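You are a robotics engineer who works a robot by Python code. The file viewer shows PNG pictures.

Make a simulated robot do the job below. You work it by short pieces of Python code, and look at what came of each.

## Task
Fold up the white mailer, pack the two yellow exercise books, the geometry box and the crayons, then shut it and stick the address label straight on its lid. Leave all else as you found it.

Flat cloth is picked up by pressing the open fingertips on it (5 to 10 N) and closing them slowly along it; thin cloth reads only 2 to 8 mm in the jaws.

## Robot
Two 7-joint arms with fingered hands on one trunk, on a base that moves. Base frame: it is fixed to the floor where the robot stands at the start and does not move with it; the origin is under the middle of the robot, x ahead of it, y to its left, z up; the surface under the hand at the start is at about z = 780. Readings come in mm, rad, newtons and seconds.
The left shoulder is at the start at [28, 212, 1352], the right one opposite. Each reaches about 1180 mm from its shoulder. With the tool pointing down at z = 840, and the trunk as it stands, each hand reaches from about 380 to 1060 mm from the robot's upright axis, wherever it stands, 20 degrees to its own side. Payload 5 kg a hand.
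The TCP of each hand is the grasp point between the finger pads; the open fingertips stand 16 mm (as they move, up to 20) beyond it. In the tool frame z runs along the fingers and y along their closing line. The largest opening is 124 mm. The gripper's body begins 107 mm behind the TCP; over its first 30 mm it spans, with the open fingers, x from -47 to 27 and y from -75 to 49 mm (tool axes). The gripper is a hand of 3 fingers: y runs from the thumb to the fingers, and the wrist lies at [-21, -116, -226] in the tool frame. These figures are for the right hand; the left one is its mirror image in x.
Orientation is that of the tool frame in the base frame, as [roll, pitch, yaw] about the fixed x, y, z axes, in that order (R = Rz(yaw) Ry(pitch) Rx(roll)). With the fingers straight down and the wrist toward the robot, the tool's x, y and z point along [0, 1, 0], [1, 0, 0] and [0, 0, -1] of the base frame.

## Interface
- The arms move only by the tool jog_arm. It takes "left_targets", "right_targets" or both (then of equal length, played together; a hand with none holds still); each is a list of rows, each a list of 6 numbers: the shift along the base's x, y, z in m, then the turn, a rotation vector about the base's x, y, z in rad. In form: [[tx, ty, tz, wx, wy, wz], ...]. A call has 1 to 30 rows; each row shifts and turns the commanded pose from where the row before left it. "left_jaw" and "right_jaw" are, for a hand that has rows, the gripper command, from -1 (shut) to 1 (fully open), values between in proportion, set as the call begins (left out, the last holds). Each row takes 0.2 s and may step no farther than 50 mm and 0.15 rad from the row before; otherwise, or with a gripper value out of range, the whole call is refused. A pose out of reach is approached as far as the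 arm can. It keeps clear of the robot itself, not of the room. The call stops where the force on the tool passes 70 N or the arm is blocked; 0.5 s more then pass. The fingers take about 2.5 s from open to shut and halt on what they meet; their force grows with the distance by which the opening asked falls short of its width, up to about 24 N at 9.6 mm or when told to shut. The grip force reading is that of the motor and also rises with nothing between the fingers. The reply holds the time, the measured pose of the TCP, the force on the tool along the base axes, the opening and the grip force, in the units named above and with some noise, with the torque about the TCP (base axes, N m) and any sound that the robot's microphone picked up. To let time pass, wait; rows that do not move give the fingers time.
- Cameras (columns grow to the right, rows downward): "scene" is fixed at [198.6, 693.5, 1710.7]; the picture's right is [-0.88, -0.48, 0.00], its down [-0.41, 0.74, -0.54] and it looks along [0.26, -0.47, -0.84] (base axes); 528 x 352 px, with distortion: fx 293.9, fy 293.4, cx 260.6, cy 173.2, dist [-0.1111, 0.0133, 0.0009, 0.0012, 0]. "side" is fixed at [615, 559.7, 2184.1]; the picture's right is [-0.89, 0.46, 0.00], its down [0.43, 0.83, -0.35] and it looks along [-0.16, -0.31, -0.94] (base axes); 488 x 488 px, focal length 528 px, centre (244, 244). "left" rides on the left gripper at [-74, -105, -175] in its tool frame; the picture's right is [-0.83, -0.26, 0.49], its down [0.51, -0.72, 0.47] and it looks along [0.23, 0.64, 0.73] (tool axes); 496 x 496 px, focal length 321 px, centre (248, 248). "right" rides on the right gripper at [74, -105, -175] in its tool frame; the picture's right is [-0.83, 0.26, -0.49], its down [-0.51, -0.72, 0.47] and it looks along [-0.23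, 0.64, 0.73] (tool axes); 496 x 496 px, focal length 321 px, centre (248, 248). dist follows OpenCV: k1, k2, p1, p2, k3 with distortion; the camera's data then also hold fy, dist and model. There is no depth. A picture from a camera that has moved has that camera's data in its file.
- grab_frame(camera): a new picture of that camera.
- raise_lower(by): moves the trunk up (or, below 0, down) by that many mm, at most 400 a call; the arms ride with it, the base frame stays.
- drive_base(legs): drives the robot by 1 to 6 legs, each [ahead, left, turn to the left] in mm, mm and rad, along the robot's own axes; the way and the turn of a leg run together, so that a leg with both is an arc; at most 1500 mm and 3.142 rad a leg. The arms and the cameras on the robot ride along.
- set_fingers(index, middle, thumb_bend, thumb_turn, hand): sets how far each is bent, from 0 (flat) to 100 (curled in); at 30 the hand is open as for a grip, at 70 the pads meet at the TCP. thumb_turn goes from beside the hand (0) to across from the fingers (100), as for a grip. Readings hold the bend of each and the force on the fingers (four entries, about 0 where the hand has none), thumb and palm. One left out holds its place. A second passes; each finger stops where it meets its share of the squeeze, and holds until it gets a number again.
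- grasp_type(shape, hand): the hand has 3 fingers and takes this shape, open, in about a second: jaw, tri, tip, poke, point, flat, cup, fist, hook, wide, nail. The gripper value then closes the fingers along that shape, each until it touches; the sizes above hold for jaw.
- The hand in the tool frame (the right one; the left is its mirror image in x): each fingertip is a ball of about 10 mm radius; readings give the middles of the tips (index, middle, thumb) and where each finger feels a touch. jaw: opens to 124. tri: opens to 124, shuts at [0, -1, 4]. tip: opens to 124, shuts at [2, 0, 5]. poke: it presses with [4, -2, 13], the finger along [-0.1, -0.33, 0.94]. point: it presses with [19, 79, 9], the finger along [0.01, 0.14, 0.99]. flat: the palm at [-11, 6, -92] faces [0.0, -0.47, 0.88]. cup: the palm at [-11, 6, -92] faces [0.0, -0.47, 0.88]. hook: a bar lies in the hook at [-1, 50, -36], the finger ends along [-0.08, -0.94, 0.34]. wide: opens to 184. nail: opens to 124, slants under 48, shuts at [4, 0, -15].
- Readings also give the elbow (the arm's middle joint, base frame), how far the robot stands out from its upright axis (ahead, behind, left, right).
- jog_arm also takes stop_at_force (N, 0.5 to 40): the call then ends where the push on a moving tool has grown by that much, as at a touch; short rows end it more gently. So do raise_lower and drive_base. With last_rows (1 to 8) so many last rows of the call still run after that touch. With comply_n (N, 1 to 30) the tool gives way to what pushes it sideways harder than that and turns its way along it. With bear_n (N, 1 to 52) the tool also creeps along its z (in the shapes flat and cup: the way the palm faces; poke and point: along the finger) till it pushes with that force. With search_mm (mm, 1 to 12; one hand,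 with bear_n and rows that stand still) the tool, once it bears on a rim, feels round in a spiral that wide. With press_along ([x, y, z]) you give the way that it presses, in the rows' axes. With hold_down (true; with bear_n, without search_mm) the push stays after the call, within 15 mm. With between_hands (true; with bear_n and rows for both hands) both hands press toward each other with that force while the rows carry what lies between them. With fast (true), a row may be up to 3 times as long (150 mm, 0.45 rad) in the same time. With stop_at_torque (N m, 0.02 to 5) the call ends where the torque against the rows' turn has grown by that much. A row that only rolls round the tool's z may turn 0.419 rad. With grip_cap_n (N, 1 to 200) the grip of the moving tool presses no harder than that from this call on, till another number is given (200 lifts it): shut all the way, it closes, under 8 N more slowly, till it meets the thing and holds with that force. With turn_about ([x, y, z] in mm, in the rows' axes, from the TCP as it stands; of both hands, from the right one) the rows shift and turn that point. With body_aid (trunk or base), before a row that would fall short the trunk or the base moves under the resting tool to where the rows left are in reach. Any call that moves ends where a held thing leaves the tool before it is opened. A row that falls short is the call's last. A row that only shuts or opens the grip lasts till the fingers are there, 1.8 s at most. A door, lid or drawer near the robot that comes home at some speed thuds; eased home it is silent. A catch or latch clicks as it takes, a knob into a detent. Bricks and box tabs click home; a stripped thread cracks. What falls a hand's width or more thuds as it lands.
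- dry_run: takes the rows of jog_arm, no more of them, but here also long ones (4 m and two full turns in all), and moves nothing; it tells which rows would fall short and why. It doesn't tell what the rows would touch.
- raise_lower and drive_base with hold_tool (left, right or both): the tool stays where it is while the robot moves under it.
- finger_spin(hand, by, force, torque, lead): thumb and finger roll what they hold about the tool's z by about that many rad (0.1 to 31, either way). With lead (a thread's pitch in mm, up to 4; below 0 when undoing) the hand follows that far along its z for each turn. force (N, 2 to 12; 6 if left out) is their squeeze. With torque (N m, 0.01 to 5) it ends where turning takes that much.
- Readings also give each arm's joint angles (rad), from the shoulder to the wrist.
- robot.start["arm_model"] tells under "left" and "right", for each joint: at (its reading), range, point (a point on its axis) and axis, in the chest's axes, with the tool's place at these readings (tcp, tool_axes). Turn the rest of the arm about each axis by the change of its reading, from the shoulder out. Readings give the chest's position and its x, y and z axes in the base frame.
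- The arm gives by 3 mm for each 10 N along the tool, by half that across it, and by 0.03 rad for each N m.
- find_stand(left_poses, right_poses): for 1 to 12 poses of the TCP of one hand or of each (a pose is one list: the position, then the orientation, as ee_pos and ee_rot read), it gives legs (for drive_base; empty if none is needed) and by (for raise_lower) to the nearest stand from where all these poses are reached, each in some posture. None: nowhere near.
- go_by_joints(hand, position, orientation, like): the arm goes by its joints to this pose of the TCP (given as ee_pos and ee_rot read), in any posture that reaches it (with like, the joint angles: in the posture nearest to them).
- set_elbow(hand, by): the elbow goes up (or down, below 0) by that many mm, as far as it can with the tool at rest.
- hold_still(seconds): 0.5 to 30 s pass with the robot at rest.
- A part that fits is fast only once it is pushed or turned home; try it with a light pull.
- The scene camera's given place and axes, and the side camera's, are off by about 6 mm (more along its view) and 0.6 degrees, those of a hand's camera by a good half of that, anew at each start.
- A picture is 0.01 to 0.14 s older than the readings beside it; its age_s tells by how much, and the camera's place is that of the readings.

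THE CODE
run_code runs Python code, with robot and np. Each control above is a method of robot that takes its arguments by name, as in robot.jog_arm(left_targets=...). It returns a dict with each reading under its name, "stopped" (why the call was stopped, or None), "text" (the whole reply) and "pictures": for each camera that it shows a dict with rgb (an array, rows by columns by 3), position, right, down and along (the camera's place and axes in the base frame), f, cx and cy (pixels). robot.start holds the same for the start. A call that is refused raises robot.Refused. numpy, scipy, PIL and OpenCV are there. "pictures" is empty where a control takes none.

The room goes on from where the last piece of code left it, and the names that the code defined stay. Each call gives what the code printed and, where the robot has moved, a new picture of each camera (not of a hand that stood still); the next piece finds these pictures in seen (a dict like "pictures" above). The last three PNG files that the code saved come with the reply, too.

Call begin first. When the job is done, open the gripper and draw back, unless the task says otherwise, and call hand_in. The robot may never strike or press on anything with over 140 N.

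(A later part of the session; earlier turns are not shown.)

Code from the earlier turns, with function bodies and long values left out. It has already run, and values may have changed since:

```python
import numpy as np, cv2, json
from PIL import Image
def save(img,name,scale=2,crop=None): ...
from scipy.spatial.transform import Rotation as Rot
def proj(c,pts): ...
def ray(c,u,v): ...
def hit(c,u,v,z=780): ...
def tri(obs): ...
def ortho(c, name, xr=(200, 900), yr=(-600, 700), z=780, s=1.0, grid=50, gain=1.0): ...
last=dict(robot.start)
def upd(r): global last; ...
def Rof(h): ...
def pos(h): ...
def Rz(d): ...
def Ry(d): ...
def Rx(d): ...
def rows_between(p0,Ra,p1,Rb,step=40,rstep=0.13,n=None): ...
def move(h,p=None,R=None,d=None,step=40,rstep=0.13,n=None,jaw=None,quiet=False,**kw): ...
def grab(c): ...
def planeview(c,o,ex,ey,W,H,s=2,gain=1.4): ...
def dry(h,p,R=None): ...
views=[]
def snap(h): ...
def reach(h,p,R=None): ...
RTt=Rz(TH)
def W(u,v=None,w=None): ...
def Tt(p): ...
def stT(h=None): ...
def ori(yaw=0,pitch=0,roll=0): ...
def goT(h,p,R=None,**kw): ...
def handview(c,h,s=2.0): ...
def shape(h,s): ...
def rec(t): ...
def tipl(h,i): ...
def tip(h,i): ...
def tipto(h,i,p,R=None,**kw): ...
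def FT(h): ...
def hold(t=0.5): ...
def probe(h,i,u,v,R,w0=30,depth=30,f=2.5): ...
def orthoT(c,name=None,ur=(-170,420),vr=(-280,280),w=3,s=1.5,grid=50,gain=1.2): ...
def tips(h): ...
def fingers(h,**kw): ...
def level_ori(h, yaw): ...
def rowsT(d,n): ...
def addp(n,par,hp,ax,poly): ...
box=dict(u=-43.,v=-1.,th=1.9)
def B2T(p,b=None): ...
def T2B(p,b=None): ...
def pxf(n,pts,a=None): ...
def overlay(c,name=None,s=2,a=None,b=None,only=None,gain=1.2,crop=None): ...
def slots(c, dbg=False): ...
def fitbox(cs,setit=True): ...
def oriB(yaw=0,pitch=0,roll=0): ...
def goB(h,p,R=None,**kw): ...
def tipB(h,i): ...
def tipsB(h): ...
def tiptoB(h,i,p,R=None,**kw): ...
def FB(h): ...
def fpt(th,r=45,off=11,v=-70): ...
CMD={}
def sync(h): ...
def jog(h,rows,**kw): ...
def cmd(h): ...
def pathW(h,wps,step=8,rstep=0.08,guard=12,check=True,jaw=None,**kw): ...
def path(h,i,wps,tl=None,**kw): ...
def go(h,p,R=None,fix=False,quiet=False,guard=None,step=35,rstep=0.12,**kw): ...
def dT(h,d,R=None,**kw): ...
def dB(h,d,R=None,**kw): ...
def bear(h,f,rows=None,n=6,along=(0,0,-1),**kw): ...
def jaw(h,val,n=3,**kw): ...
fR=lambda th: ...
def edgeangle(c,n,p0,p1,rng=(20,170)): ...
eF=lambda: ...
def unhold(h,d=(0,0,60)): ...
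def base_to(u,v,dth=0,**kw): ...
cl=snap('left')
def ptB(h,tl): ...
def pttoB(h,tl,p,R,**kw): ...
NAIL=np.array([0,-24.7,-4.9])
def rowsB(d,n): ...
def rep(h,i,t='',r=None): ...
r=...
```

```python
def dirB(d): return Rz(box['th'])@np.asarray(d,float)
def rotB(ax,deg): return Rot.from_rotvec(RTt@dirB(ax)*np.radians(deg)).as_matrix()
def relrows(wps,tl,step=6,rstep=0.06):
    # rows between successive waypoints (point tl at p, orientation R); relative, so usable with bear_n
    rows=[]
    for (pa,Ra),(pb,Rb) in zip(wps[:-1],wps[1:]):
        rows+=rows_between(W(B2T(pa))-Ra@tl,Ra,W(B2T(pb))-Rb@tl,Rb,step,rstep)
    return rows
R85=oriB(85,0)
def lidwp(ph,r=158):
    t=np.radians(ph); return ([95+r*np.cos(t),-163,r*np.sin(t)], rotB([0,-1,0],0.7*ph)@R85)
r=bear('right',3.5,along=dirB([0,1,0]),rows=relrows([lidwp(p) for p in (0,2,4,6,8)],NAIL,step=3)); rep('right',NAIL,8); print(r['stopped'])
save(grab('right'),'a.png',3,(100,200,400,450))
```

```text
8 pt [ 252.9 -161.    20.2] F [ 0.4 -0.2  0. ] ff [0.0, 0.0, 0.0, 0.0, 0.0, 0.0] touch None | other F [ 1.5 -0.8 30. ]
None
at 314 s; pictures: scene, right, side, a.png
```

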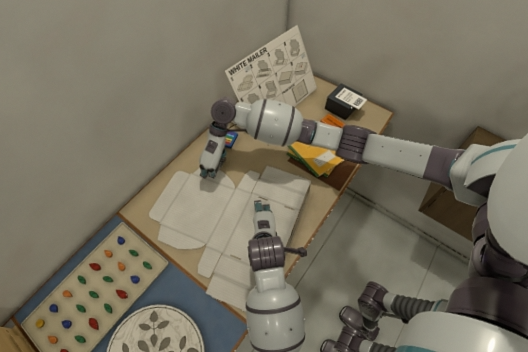

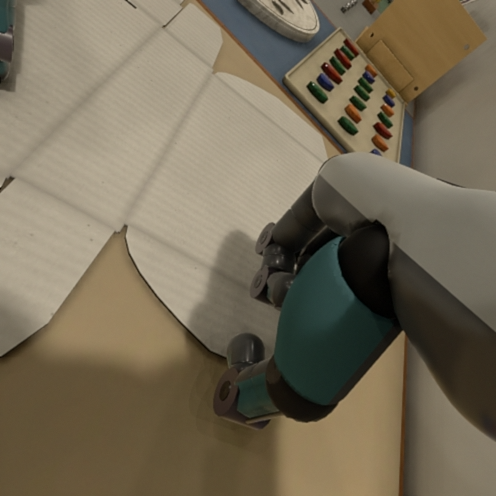

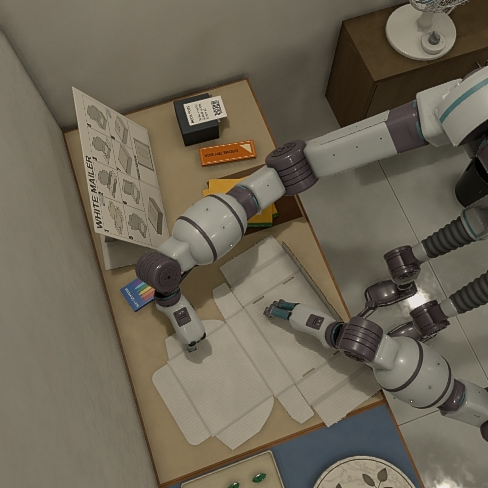

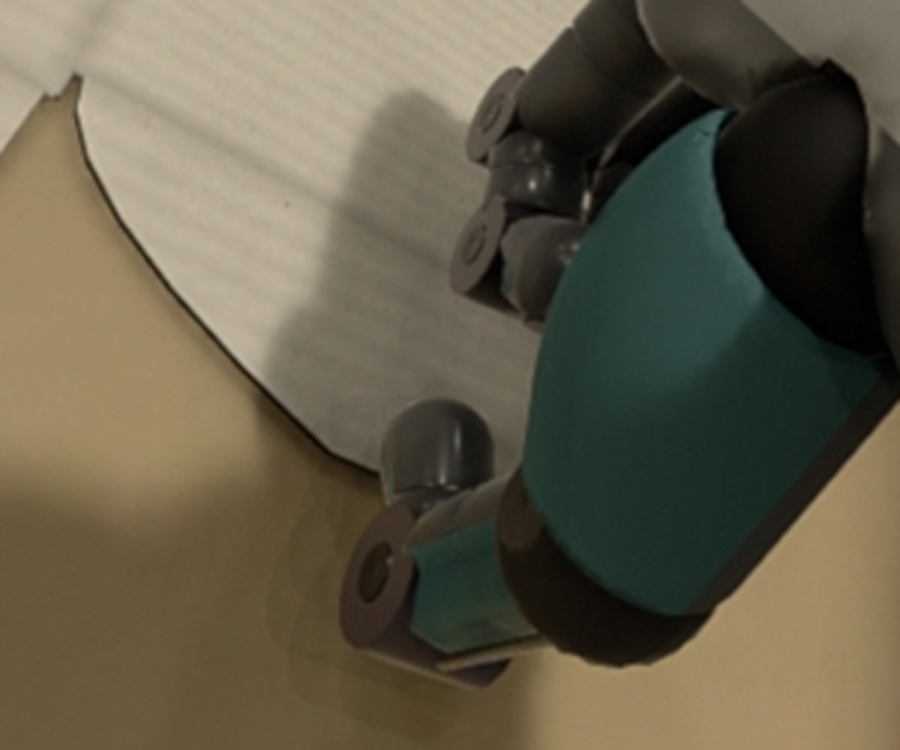

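```python
sync('right'); dB('right',[0,-10,100],quiet=True)
unhold('left',(0,0,120))
r=upd(robot.raise_lower(by=40,hold_tool='both')); hold(1); CMD.clear()
goT('left',[-30,260,170],ori(-40,0))
pttoB('right',np.zeros(3),[150,-200,170],oriB(40,0))
goT('right',[-60,-170,180],ori(20,0))
shape('right','jaw'); shape('left','flat'); hold(2.5)
cl=snap('left');cr=snap('right'); fitbox([cl],False);fitbox([cr],False);fitbox([cl,cr])
Image.fromarray(np.hstack([overlay(cl,s=1.5),overlay(cr,s=1.5)])).save('a.png')
orthoT(cl,'b.png',ur=(-200,450),vr=(0,600),s=1.2)
```

```text
left T [-31.4 259.7 170.7] z [ 0. -0. -1.] y [ 0.77 -0.64  0.  ] F [-0.2 -0.   0.3] w 166.2 ff [0.1, 0.0, 0.0, 0.0, 0.0, 0.0] elb [-451.  531.  181.] q [ 0.49  0.81  0.02  2.27  1.09 -1.48 -0.12] stop None
right T [ 176.4 -162.1  175. ] z [-0.  0. -1.] y [0.59 0.81 0.  ] F [ 0.8 -0.1  0. ] w 31.9 ff [0.0, 0.0, 0.1, 0.1, 0.0, 0.0] elb [-214. -486.  218.] q [ 1.12  0.58 -0.54  1.75  1.08 -1.43 -0.27] stop None
right T [ -60.4 -169.9  183.4] z [-0. -0. -1.] y [ 0.94  0.35 -0.  ] F [ 0.2 -0.7  0.2] w 31.9 ff [0.0, 0.0, 0.0, 0.0, 0.0, 0.0] elb [-356. -552.  173.] q [ 0.74  0.74 -0.45  2.5   0.63 -1.66  0.6 ] stop None
fit [-14.65  -5.84  13.6 ] n 4 res [ 0.1 -0.   0.1  0.   0.1 -0.3 -0.3  0.3]
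fit [-14.11  -1.94  13.49] n 2 res [ 0.1 -0.6 -0.1  0.6]
fit [-14.45  -4.6   13.72] n 6 res [ 0.1  1.   0.   1.3  0.6  0.9  0.1  1.7 -0.7 -3.2 -0.1 -1.7]
at 334 s; pictures: scene, right, left, side, a.png, b.png
```

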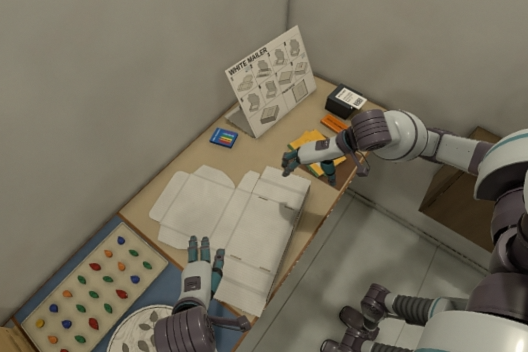

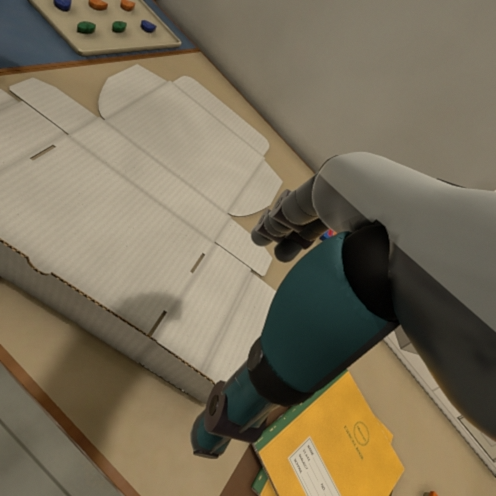

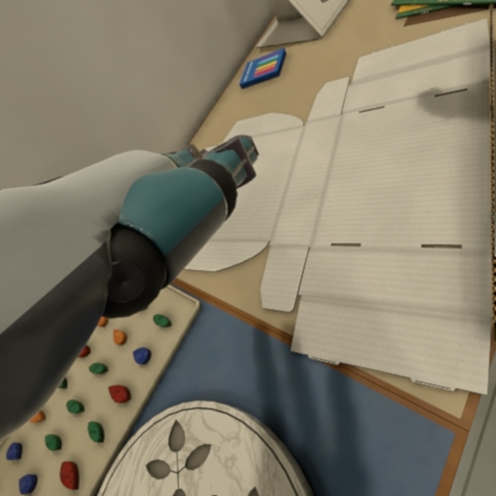

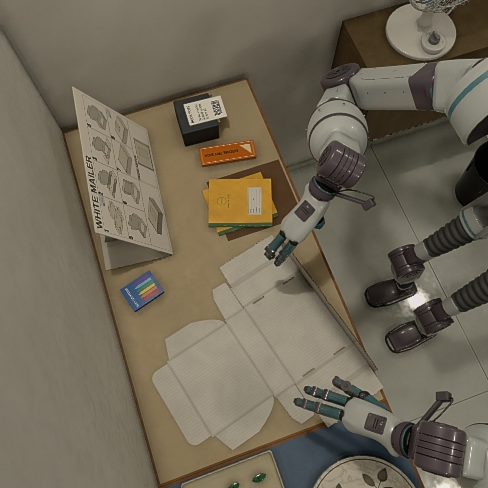

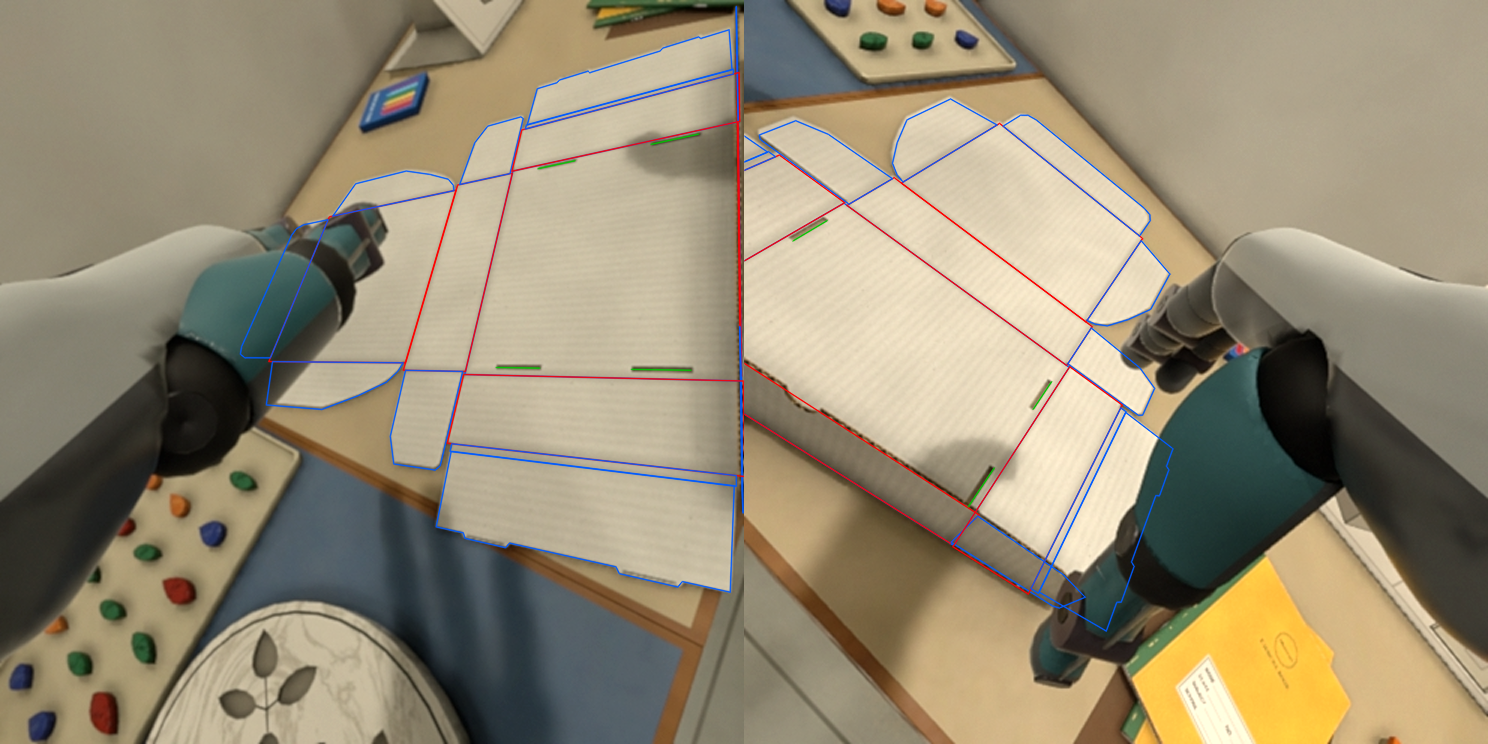

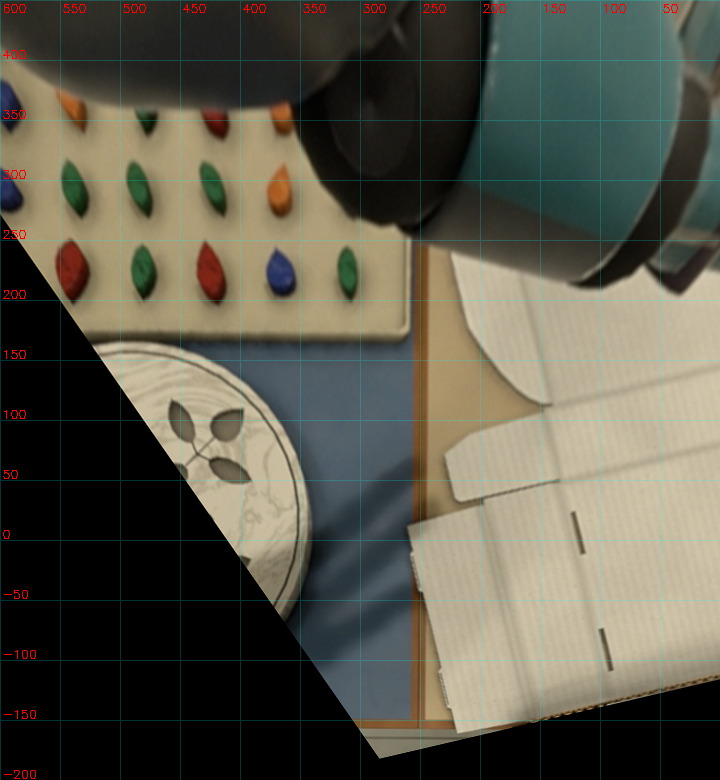

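```python
base_to(-640,0)
jaw('right',-0.2,8)
goB('right',[-93,0,130],oriB(0,5))
goB('right',[-93,0,85],oriB(0,5),fix=True)
print(tipsB('right'))
goB('right',[-93,0,42],oriB(0,5),guard=3,step=8,fix=True)
print(tipsB('right'))
r=jaw('right',-1,10); hold(0.5); stT('right'); print(tipsB('right'),last['right_touch'],last['right_grasp_force'])
```

```text
base [-643.     0.9    0. ] 0.3 None [668.0, 260.0, 654.0, 614.0]
right T [-104.3  -25.7  129.7] z [ 0.09  0.02 -1.  ] y [0.97 0.23 0.09] F [0.1 0.3 0.7] w 50.4 ff [0.0, 0.1, 0.1, 0.0, 0.0, 0.0] elb [-402. -410.  109.] q [ 0.76  0.49 -0.73  2.39  0.19 -1.67  0.72] stop None
right T [-104.3  -26.    85.2] z [ 0.09  0.02 -1.  ] y [0.97 0.23 0.09] F [-0.2  0.3  0.4] w 50.4 ff [0.1, 0.0, 0.0, 0.0, 0.0, 0.1] elb [-430. -424.  100.] q [ 0.7   0.52 -0.76  2.34  0.14 -1.56  0.73] stop None
[[ -57.8    8.4   82.6]
 [ -57.   -15.    83.6]
 [-126.5    1.9   79.3]]
right T [-104.8  -27.4   42.1] z [ 0.08  0.02 -1.  ] y [0.97 0.24 0.08] F [-0.3  0.3 -0.2] w 50.4 ff [0.0, 0.0, 0.0, 0.0, 0.0, 0.0] elb [-450. -431.  100.] q [ 0.65  0.53 -0.78  2.28  0.11 -1.47  0.73] stop None
[[ -58.6    7.4   39.3]
 [ -57.6  -16.    40.4]
 [-127.3    0.3   36.4]]
right T [-104.8  -27.3   42. ] z [ 0.08  0.02 -1.  ] y [0.97 0.24 0.08] F [ 0.2  0.4 -0.5] w 0.2 ff [11.9, 8.7, 0.0, 0.0, 20.9, 0.1] elb [-450. -431.  100.] q [ 0.65  0.54 -0.78  2.28  0.11 -1.46  0.73] stop None
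[[ -85.6    7.7   38.5]
 [ -85.3  -15.6   37.2]
 [-102.6   -0.9   38.2]] [[7.8, -0.7, 3.5], [-14.8, -0.1, 4.3], [0.3, -2.2, 3.9]] 24.4
at 356 s; pictures: scene, right, left, side
```

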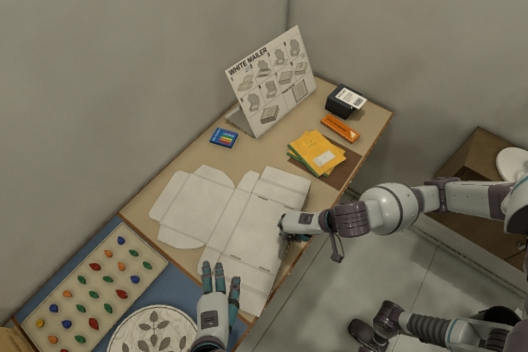

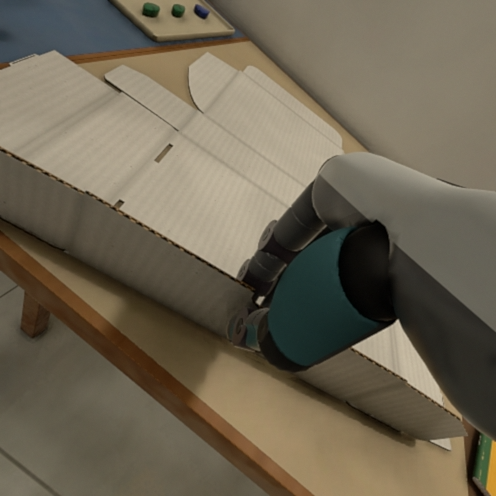

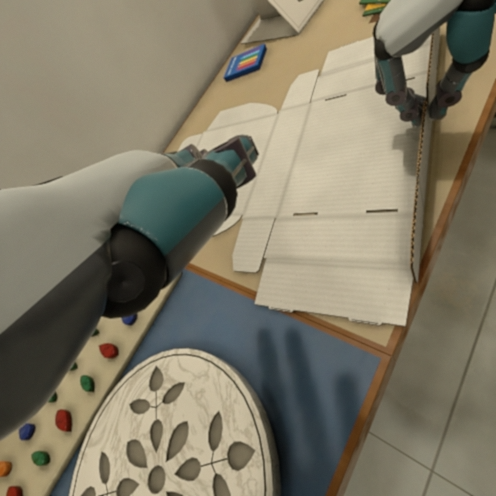

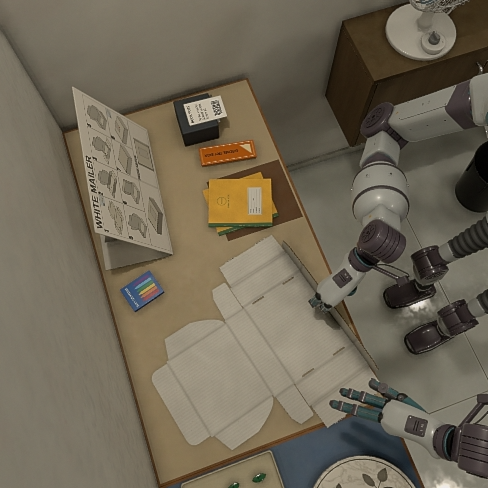

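```python
def liftwp(a):
    t=np.radians(a); return ([400-493*np.cos(t)+42*np.sin(t),0,493*np.sin(t)+42*np.cos(t)],oriB(0,5-0.45*a))
r=path('right',None,[liftwp(a) for a in range(2,19,2)],guard=8); hold(0.5); stT('right')
```

```text
right T [-68.5 -17.7 192.6] z [-0.05 -0.02 -1.  ] y [ 0.97  0.24 -0.05] F [ 0.4  0.2 -0.8] w 0.1 ff [12.8, 8.6, 0.0, 0.1, 21.1, 0.0] elb [-316. -363.  138.] q [ 0.96  0.38 -0.66  2.28  0.41 -1.91  0.68] stop None
at 364 s; pictures: scene, right, side
```

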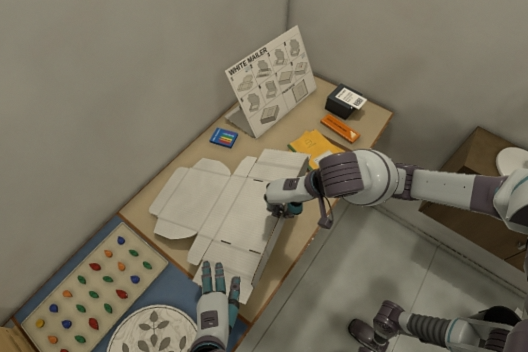

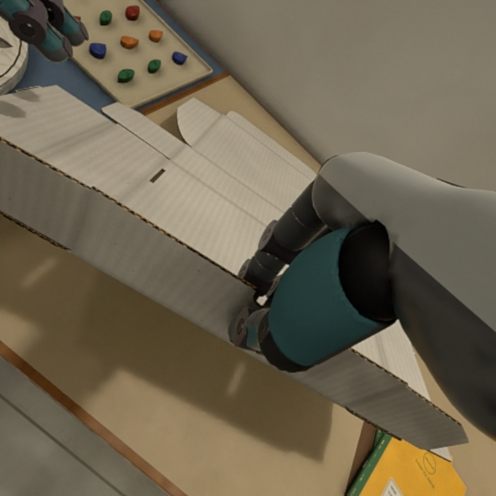

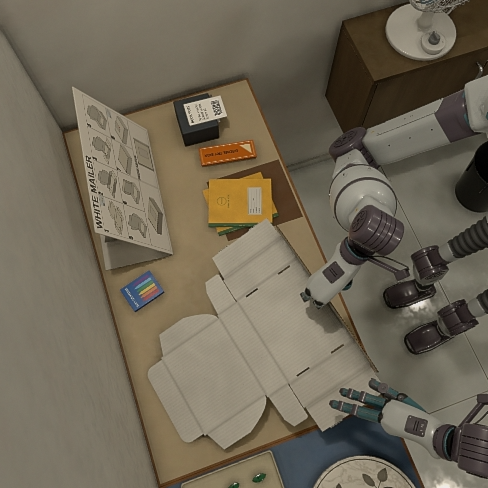

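```python
sync('left'); dT('left',[0,90,30],quiet=True)
tiptoB('left',1,[200,300,170],oriB(-70,12))
tiptoB('left',1,[262,235,70],oriB(-85,18),guard=6)
print(tipsB('left'))
cl=snap('left'); save(cl,'a.png',2)
```

```text
left T [ 27.7 431.9 119.8] z [ 0.11 -0.17 -0.98] y [ 0.54 -0.81  0.2 ] F [-0.5  0.1 -0.2] w 0.0 ff [0.0, 0.0, 0.0, 0.1, 0.0, 0.0] elb [-467.  554.  189.] q [ 0.66  0.79  0.05  1.65  1.48 -1.4  -0.9 ] stop None
left T [129.6 394.4   6.9] z [ 0.1  -0.29 -0.95] y [ 0.31 -0.9   0.31] F [ 0.  -0.9  0.2] w 0.0 ff [0.1, 0.1, 0.0, 0.0, 0.0, 0.0] elb [-344.  477.  185.] q [ 0.97  0.59 -0.14  1.07  1.52 -1.48 -1.42] stop None
[[227.1 248.4  71.7]
 [259.4 237.1  70.5]
 [187.9 301.1  82.8]]
at 375 s; pictures: scene, left, side, a.png
```

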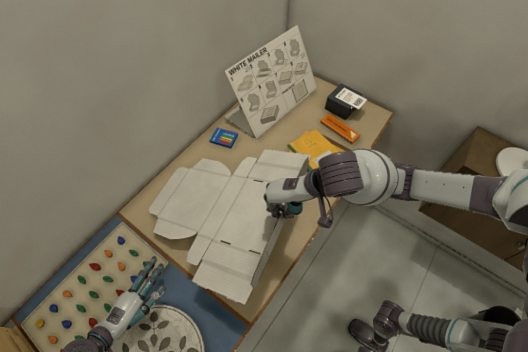

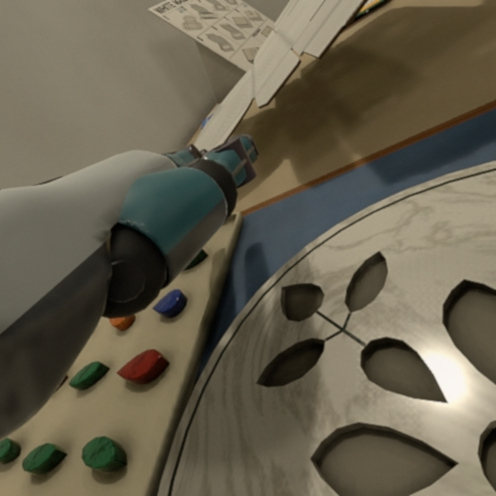

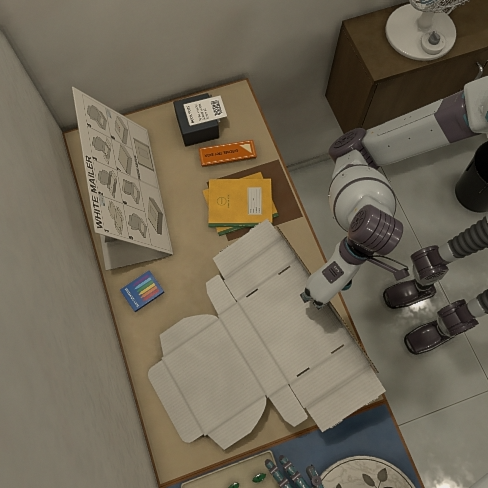

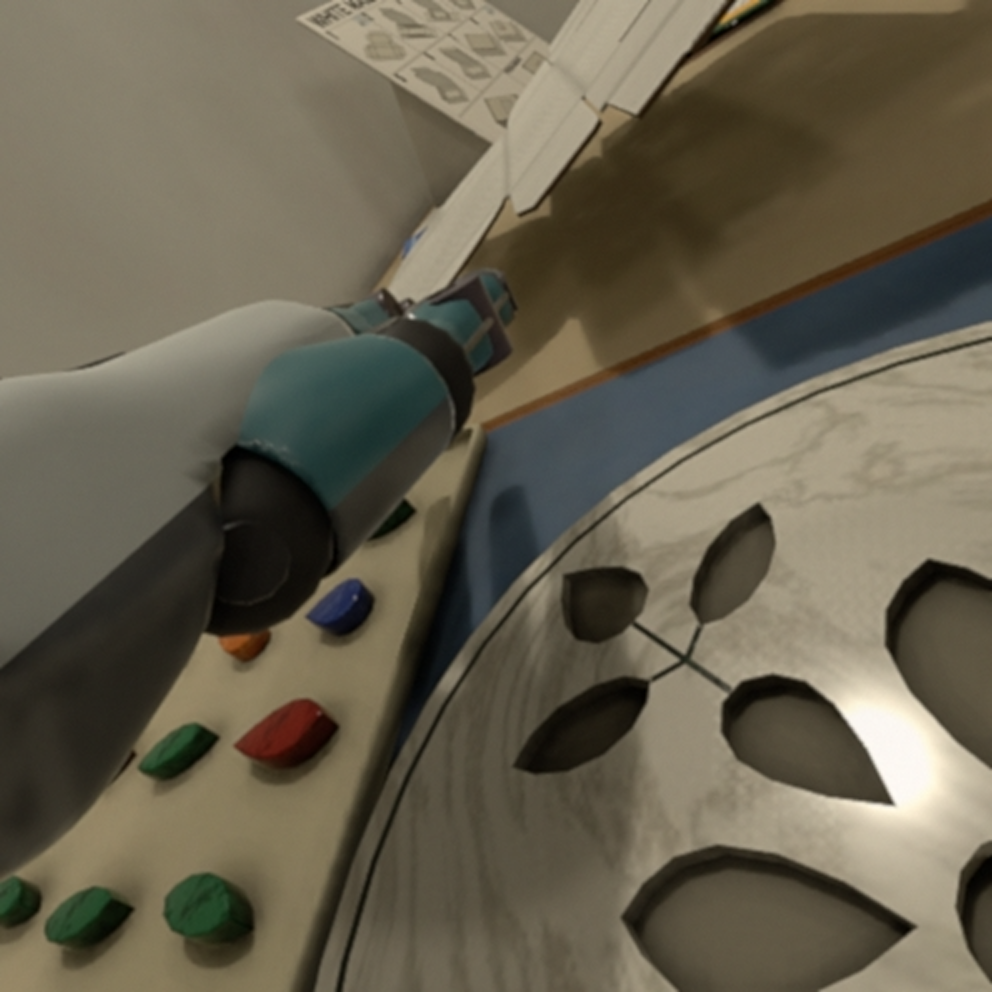

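```python
def hitplaneB(c,px,py,n,d):
    o,dd=ray(c,px,py); o=T2B(Tt(o)); dd=dd@RTt@Rz(box['th']); n=np.asarray(n,float)
    return o+dd*(d-o@n)/(dd@n)
print('ear tip',hitplaneB(cl,520/2,213/2,[0,1,0],209),hitplaneB(cl,598/2,120/2,[0,1,0],209))
for q in[(505,200),(480,240),(452,280)]: print(hitplaneB(cl,q[0]/2,q[1]/2,[0,1,0],163).round(0))
cprev=[v for v in views if v['hand']=='left'][-2]
for wv in (10,20,30):
    pass
ims=[]
for wv in (15,25,35):
    a=orthoT(cl,None,ur=(-20,260),vr=(230,480),w=wv,s=1.8,grid=0);b=orthoT(cprev,None,ur=(-20,260),vr=(230,480),w=wv,s=1.8,grid=0)
    ims.append(cv2.addWeighted(a,0.5,b,0.5,0))
Image.fromarray(np.hstack(ims)).save('a.png')
```

```text
ear tip [168.0076628  209.          78.98805613] [124.04292803 209.          90.96205921]
[174. 163.  78.]
[195. 163.  70.]
[218. 163.  61.]
at 375 s; pictures: a.png
```

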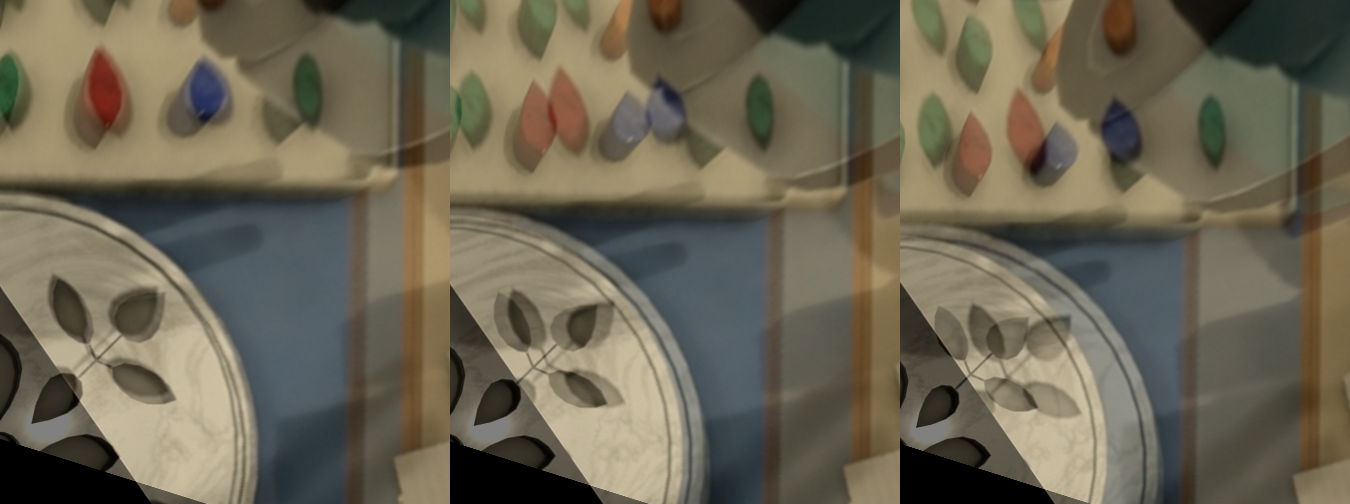

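```python
RL=oriB(-85,18)
r=path('left',1,[([252,205,30],RL),([250,185,21],RL),([250,122,18],RL)],guard=3); hold(0.5); rep('left',1,'in'); print(tipsB('left'))
save(grab('left'),'a.png',2)
```

```text
in pt [250.3 123.4  17.7] F [-0.1  0.3 -0.5] ff [0.0, 0.0, 0.0, 0.0, 0.0, 0.0] touch None | other F [ 0.4 -0.3 -1.2]
[[217.9 134.7  18.9]
 [250.3 123.4  17.7]
 [178.7 187.4  30. ]]
at 381 s; pictures: scene, left, side, a.png
```

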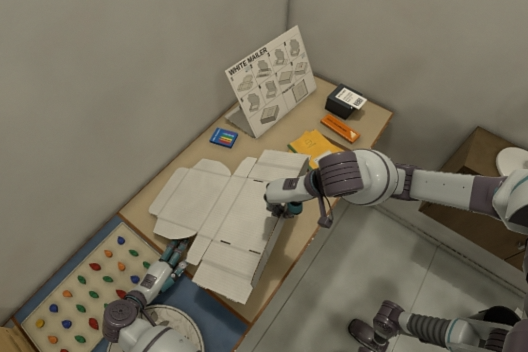

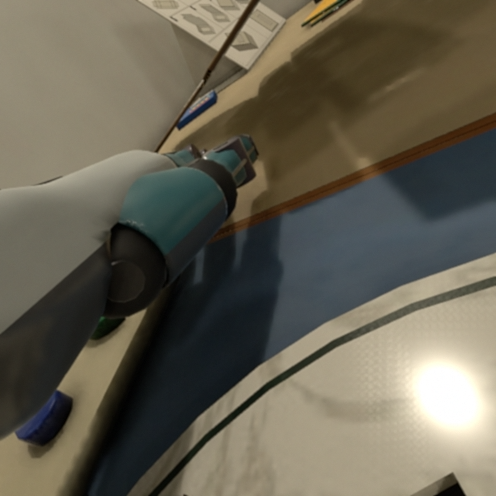

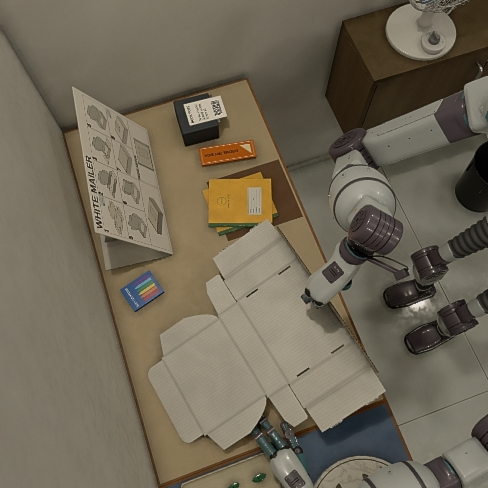

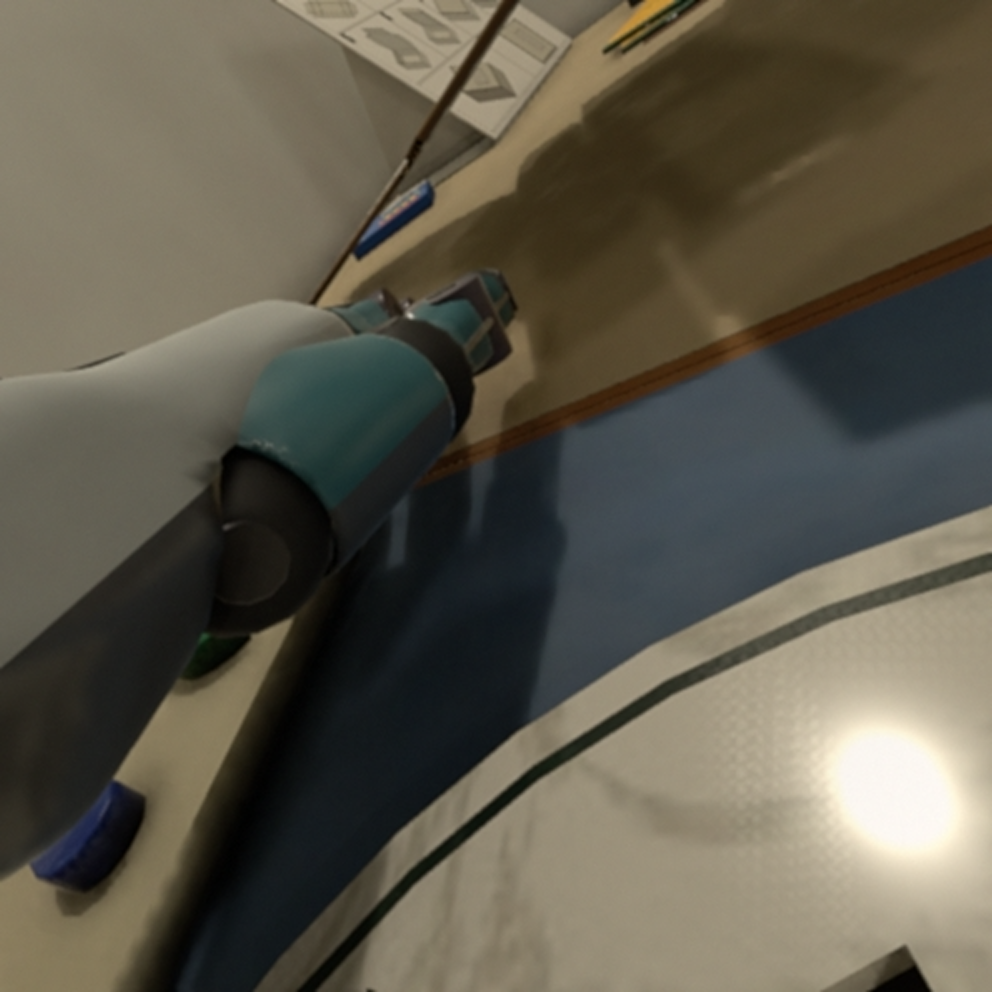

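```python
r=path('right',None,[liftwp(a) for a in (16,14,12,10,8,6,4,2,1,0.2)],guard=5); hold(0.5); stT('right'); rep('left',1)
r=jaw('right',-0.2,8); hold(0.5); rep('left',1)
sync('right'); dB('right',[0,0,110],guard=5)
shape('right','wide'); hold(1.5); jaw('right',0.8,5)
cr=snap('right'); overlay(cr,'a.png')
```

```text
right T [-104.2  -26.1   43.6] z [ 0.08  0.02 -1.  ] y [0.97 0.24 0.08] F [0.6 0.2 0.6] w 0.0 ff [13.9, 8.0, 0.1, 0.0, 22.0, 0.1] elb [-449. -427.  102.] q [ 0.65  0.53 -0.78  2.28  0.11 -1.48  0.73] stop None
 pt [250.8 124.4  15.4] F [-0.7  0.3  0. ] ff [0.0, 0.5, 0.1, 0.1, 0.0, 0.0] touch [None, [14.7, 137.4, -30.8], None] | other F [0.6 0.  0.6]
 pt [251.2 124.7  17.4] F [-0.3  0.5 -0.6] ff [0.0, 0.0, 0.1, 0.0, 0.0, 0.0] touch None | other F [0.1 0.2 0.3]
right T [-103.7  -27.1  153.9] z [ 0.08  0.02 -1.  ] y [0.97 0.24 0.08] F [ 0.6 -0.7  0.2] w 48.3 ff [0.1, 0.0, 0.0, 0.1, 0.0, 0.0] elb [-385. -406.  114.] q [ 0.8   0.48 -0.71  2.4   0.24 -1.73  0.7 ] stop None
at 402 s; pictures: scene, right, side, a.png
```

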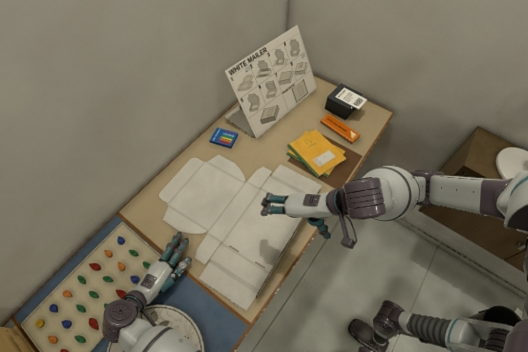

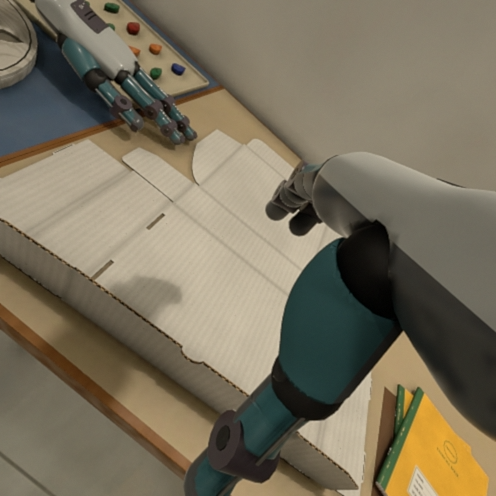

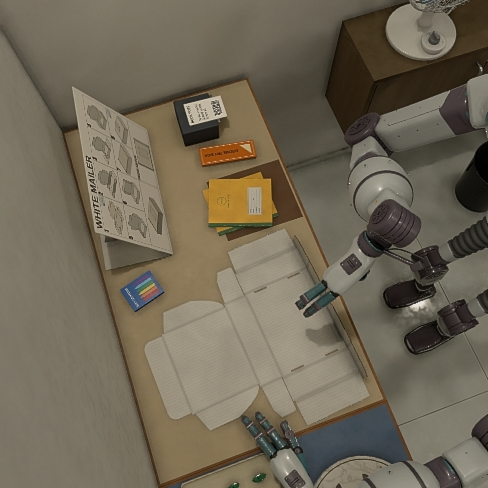

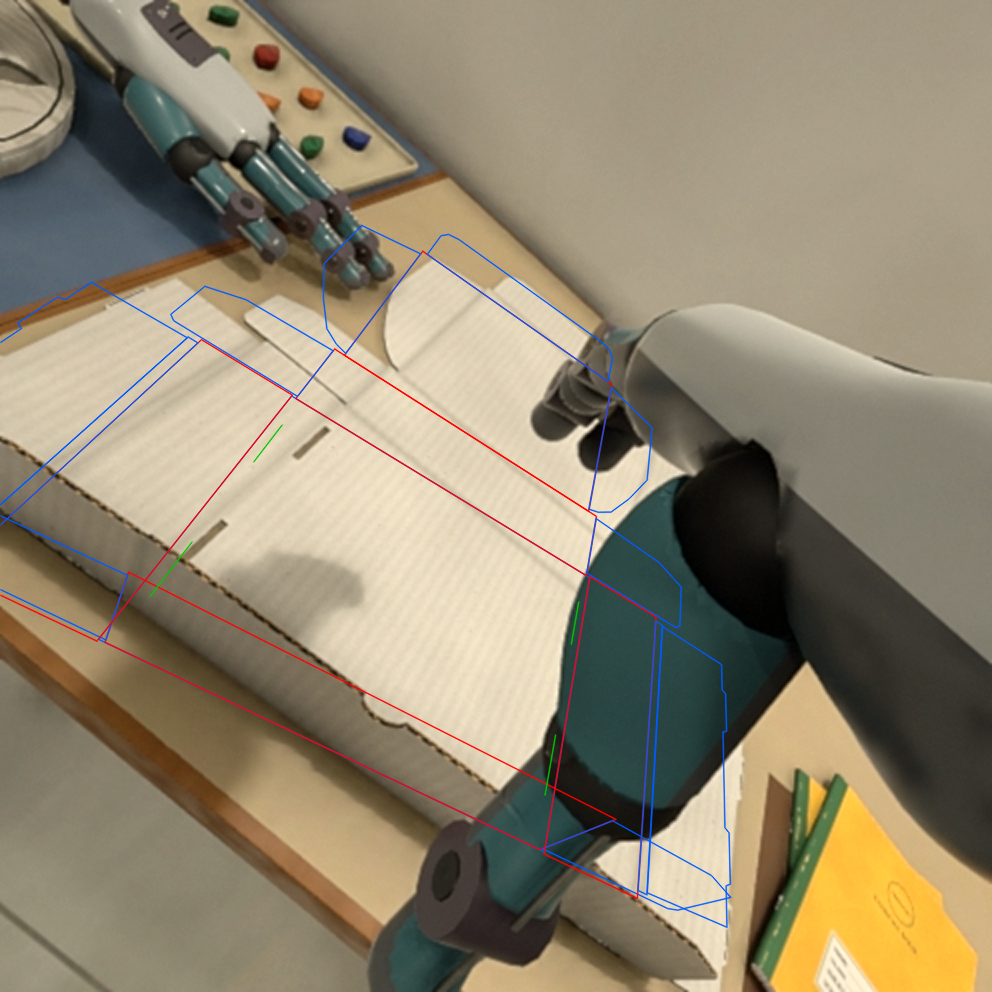

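```python
sync('left'); dB('left',[0,40,50],quiet=True)
shape('right','jaw'); hold(1.5); jaw('right',-0.2,8)
goT('right',[-80,-150,190],ori(20,0))
cr=snap('right'); box.update(u=-10,v=-25,th=2.5)
orthoT(cr,'a.png',s=1.5,ur=(-200,430),vr=(-330,280))
fitbox([cr])
```

```text
right T [ -81.2 -151.7  192.6] z [ 0.01  0.   -1.  ] y [0.94 0.34 0.01] F [0.3 0.7 0.3] w 49.7 ff [0.1, 0.1, 0.1, 0.0, 0.0, 0.0] elb [-405. -508.  175.] q [ 0.79  0.71 -0.42  2.39  0.67 -1.64  0.53] stop None
fit [ -9.39 -16.18   3.88] n 3 res [-0.2 -1.2 -0.5  0.7  0.7  0.5]
at 411 s; pictures: scene, right, left, side, a.png
```

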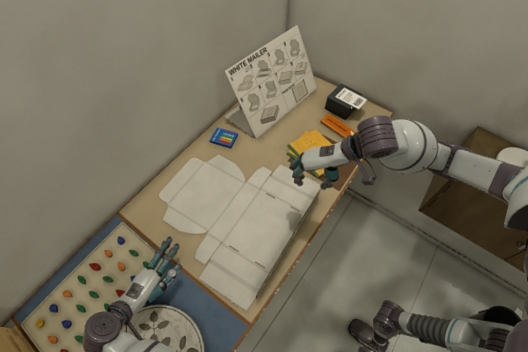

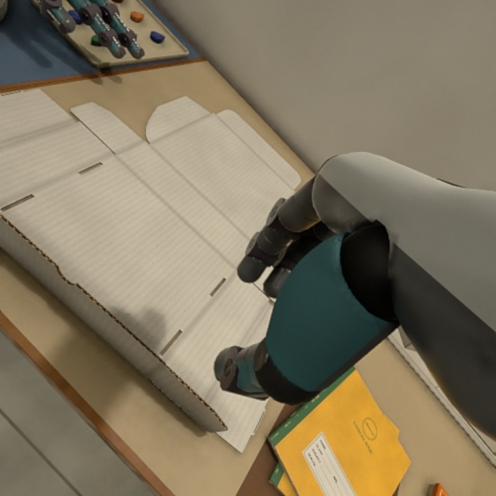

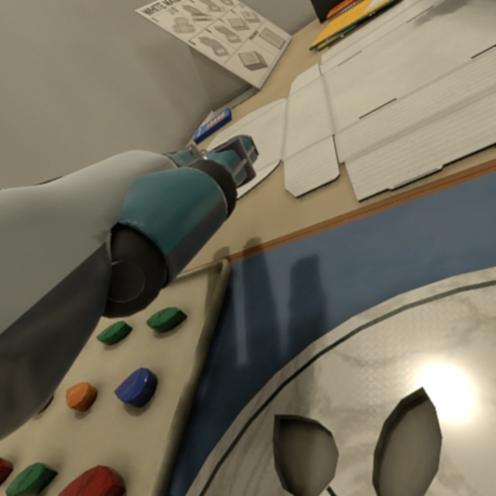

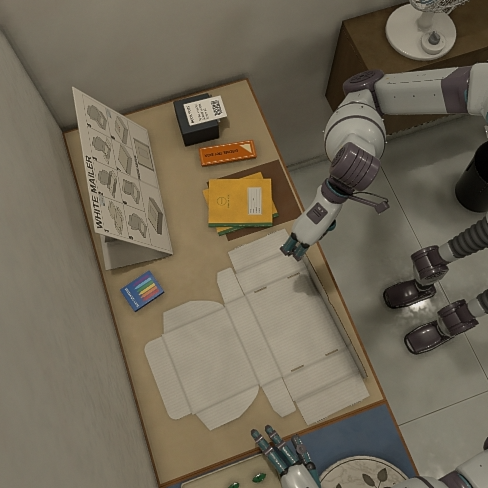

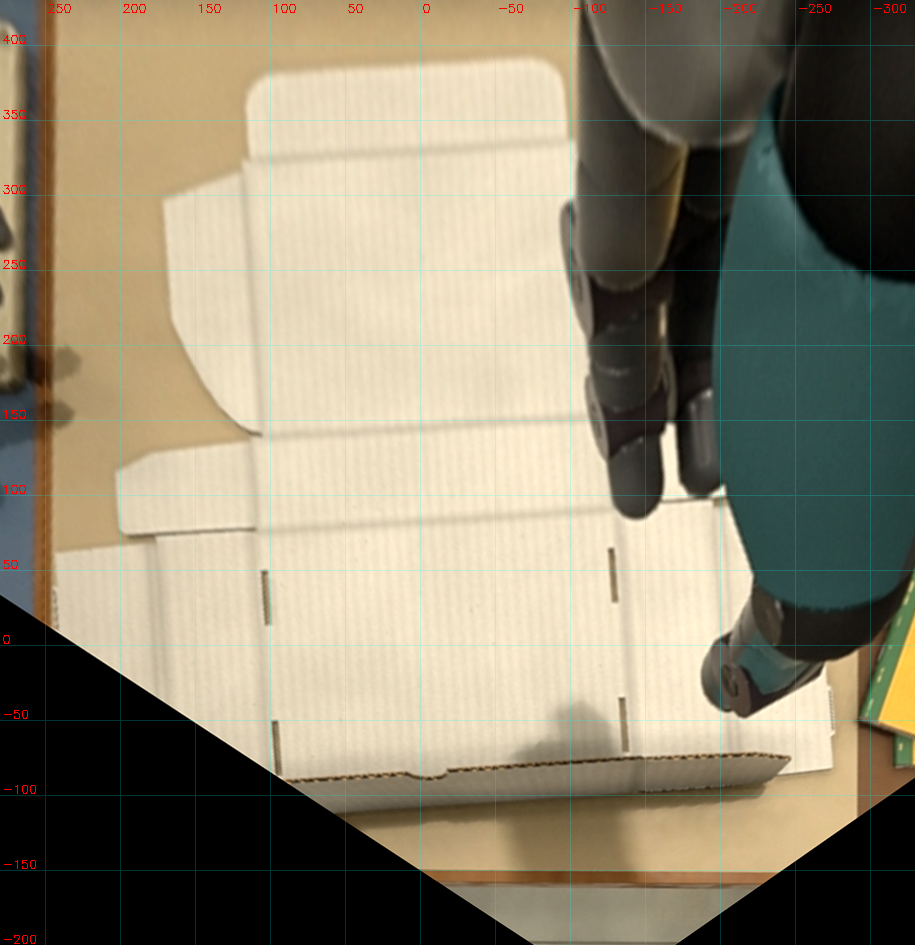

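```python
box.update(u=-9.8,v=-17,th=3.7)
goB('right',[-93,0,130],oriB(0,5))
goB('right',[-93,0,85],oriB(0,5),fix=True)
goB('right',[-93,0,42],oriB(0,5),guard=3,step=8,fix=True)
r=jaw('right',-1,10); hold(0.5); stT('right')
r=path('right',None,[liftwp(a) for a in range(2,21,2)],guard=8); hold(0.5); stT('right')
RL=oriB(-80,18)
tiptoB('left',1,[252,235,60],RL,guard=4)
r=path('left',1,[([252,200,30],RL),([250,180,21],RL),([250,112,19],RL)],guard=3); hold(0.5); rep('left',1,'in')
RL=oriB(-80,33)
r=path('left',1,[([250,112,56],RL)],guard=3); hold(0.5); rep('left',1,'up'); print(tipsB('left')); stT('left')
```

```text
right T [-102.1  -24.6  131.6] z [ 0.09  0.   -1.  ] y [0.99 0.06 0.09] F [-0.8 -0.5  0.7] w 49.7 ff [0.0, 0.1, 0.0, 0.1, 0.0, 0.0] elb [-394. -386.  100.] q [ 0.77  0.43 -0.77  2.38  0.06 -1.8   0.83] stop None
right T [-102.3  -23.6   85.9] z [ 0.09  0.01 -1.  ] y [0.99 0.06 0.09] F [ 0.   0.6 -0.2] w 49.7 ff [0.0, 0.1, 0.1, 0.0, 0.1, 0.0] elb [-422. -400.   93.] q [ 0.71  0.46 -0.79  2.33  0.01 -1.68  0.86] stop None
right T [-101.6  -22.8   43. ] z [ 0.09  0.   -1.  ] y [0.99 0.06 0.09] F [-0.6 -0.5 -0.6] w 49.7 ff [0.1, 0.0, 0.0, 0.1, 0.0, 0.1] elb [-444. -405.   89.] q [ 0.66  0.48 -0.81  2.27 -0.03 -1.59  0.87] stop None
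right T [-101.6  -22.8   42.9] z [ 0.09  0.   -1.  ] y [0.99 0.06 0.09] F [ 0.2 -0.4 -0.1] w 0.5 ff [17.0, 4.7, 0.0, 0.1, 21.7, 0.0] elb [-444. -405.   89.] q [ 0.66  0.48 -0.81  2.27 -0.03 -1.59  0.87] stop None
right T [-58.4 -21.7 208.4] z [-0.07 -0.   -1.  ] y [ 1.    0.06 -0.07] F [ 0.2 -0.4 -0.3] w 0.0 ff [16.0, 5.7, 0.0, 0.0, 21.6, 0.1] elb [-292. -356.  152.] q [ 1.03  0.37 -0.7   2.26  0.38 -2.    0.85] stop None
left T [185.8 345.   -4.7] z [ 0.07 -0.3  -0.95] y [ 0.23 -0.92  0.31] F [ 0.  -0.3  0.4] w 0.0 ff [0.0, 0.0, 0.0, 0.0, 0.1, 0.0] elb [-263.  428.  216.] q [ 1.16  0.47 -0.23  0.79  1.46 -1.51 -1.56] stop None
in pt [250.2 111.6  18.4] F [-0.4 -0.2 -0.2] ff [0.0, 0.5, 0.0, 0.0, 0.0, 0.0] touch [None, [18.0, 86.1, -81.5], None] | other F [ 0.3 -0.8 -0.9]
up pt [248.6 114.1  57.5] F [ 0.3 -0.7 -1. ] ff [0.0, 0.6, 0.0, 0.1, 0.0, 0.0] touch [None, [17.8, 98.3, -74.2], None] | other F [ 0.5  0.3 -0.7]
[[214.8 121.2  55.3]
 [248.6 114.1  57.5]
 [171.4 171.6  51.5]]
left T [193.8 202.7 -34.5] z [ 0.13 -0.53 -0.84] y [ 0.19 -0.82  0.55] F [ 0.4 -0.7 -1. ] w 0.0 ff [0.0, 0.6, 0.0, 0.1, 0.0, 0.0] elb [-265.  355.  174.] q [ 1.1   0.3  -0.14  0.76  1.56 -1.44 -1.64] stop None
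at 443 s; pictures: scene, right, left, side
```

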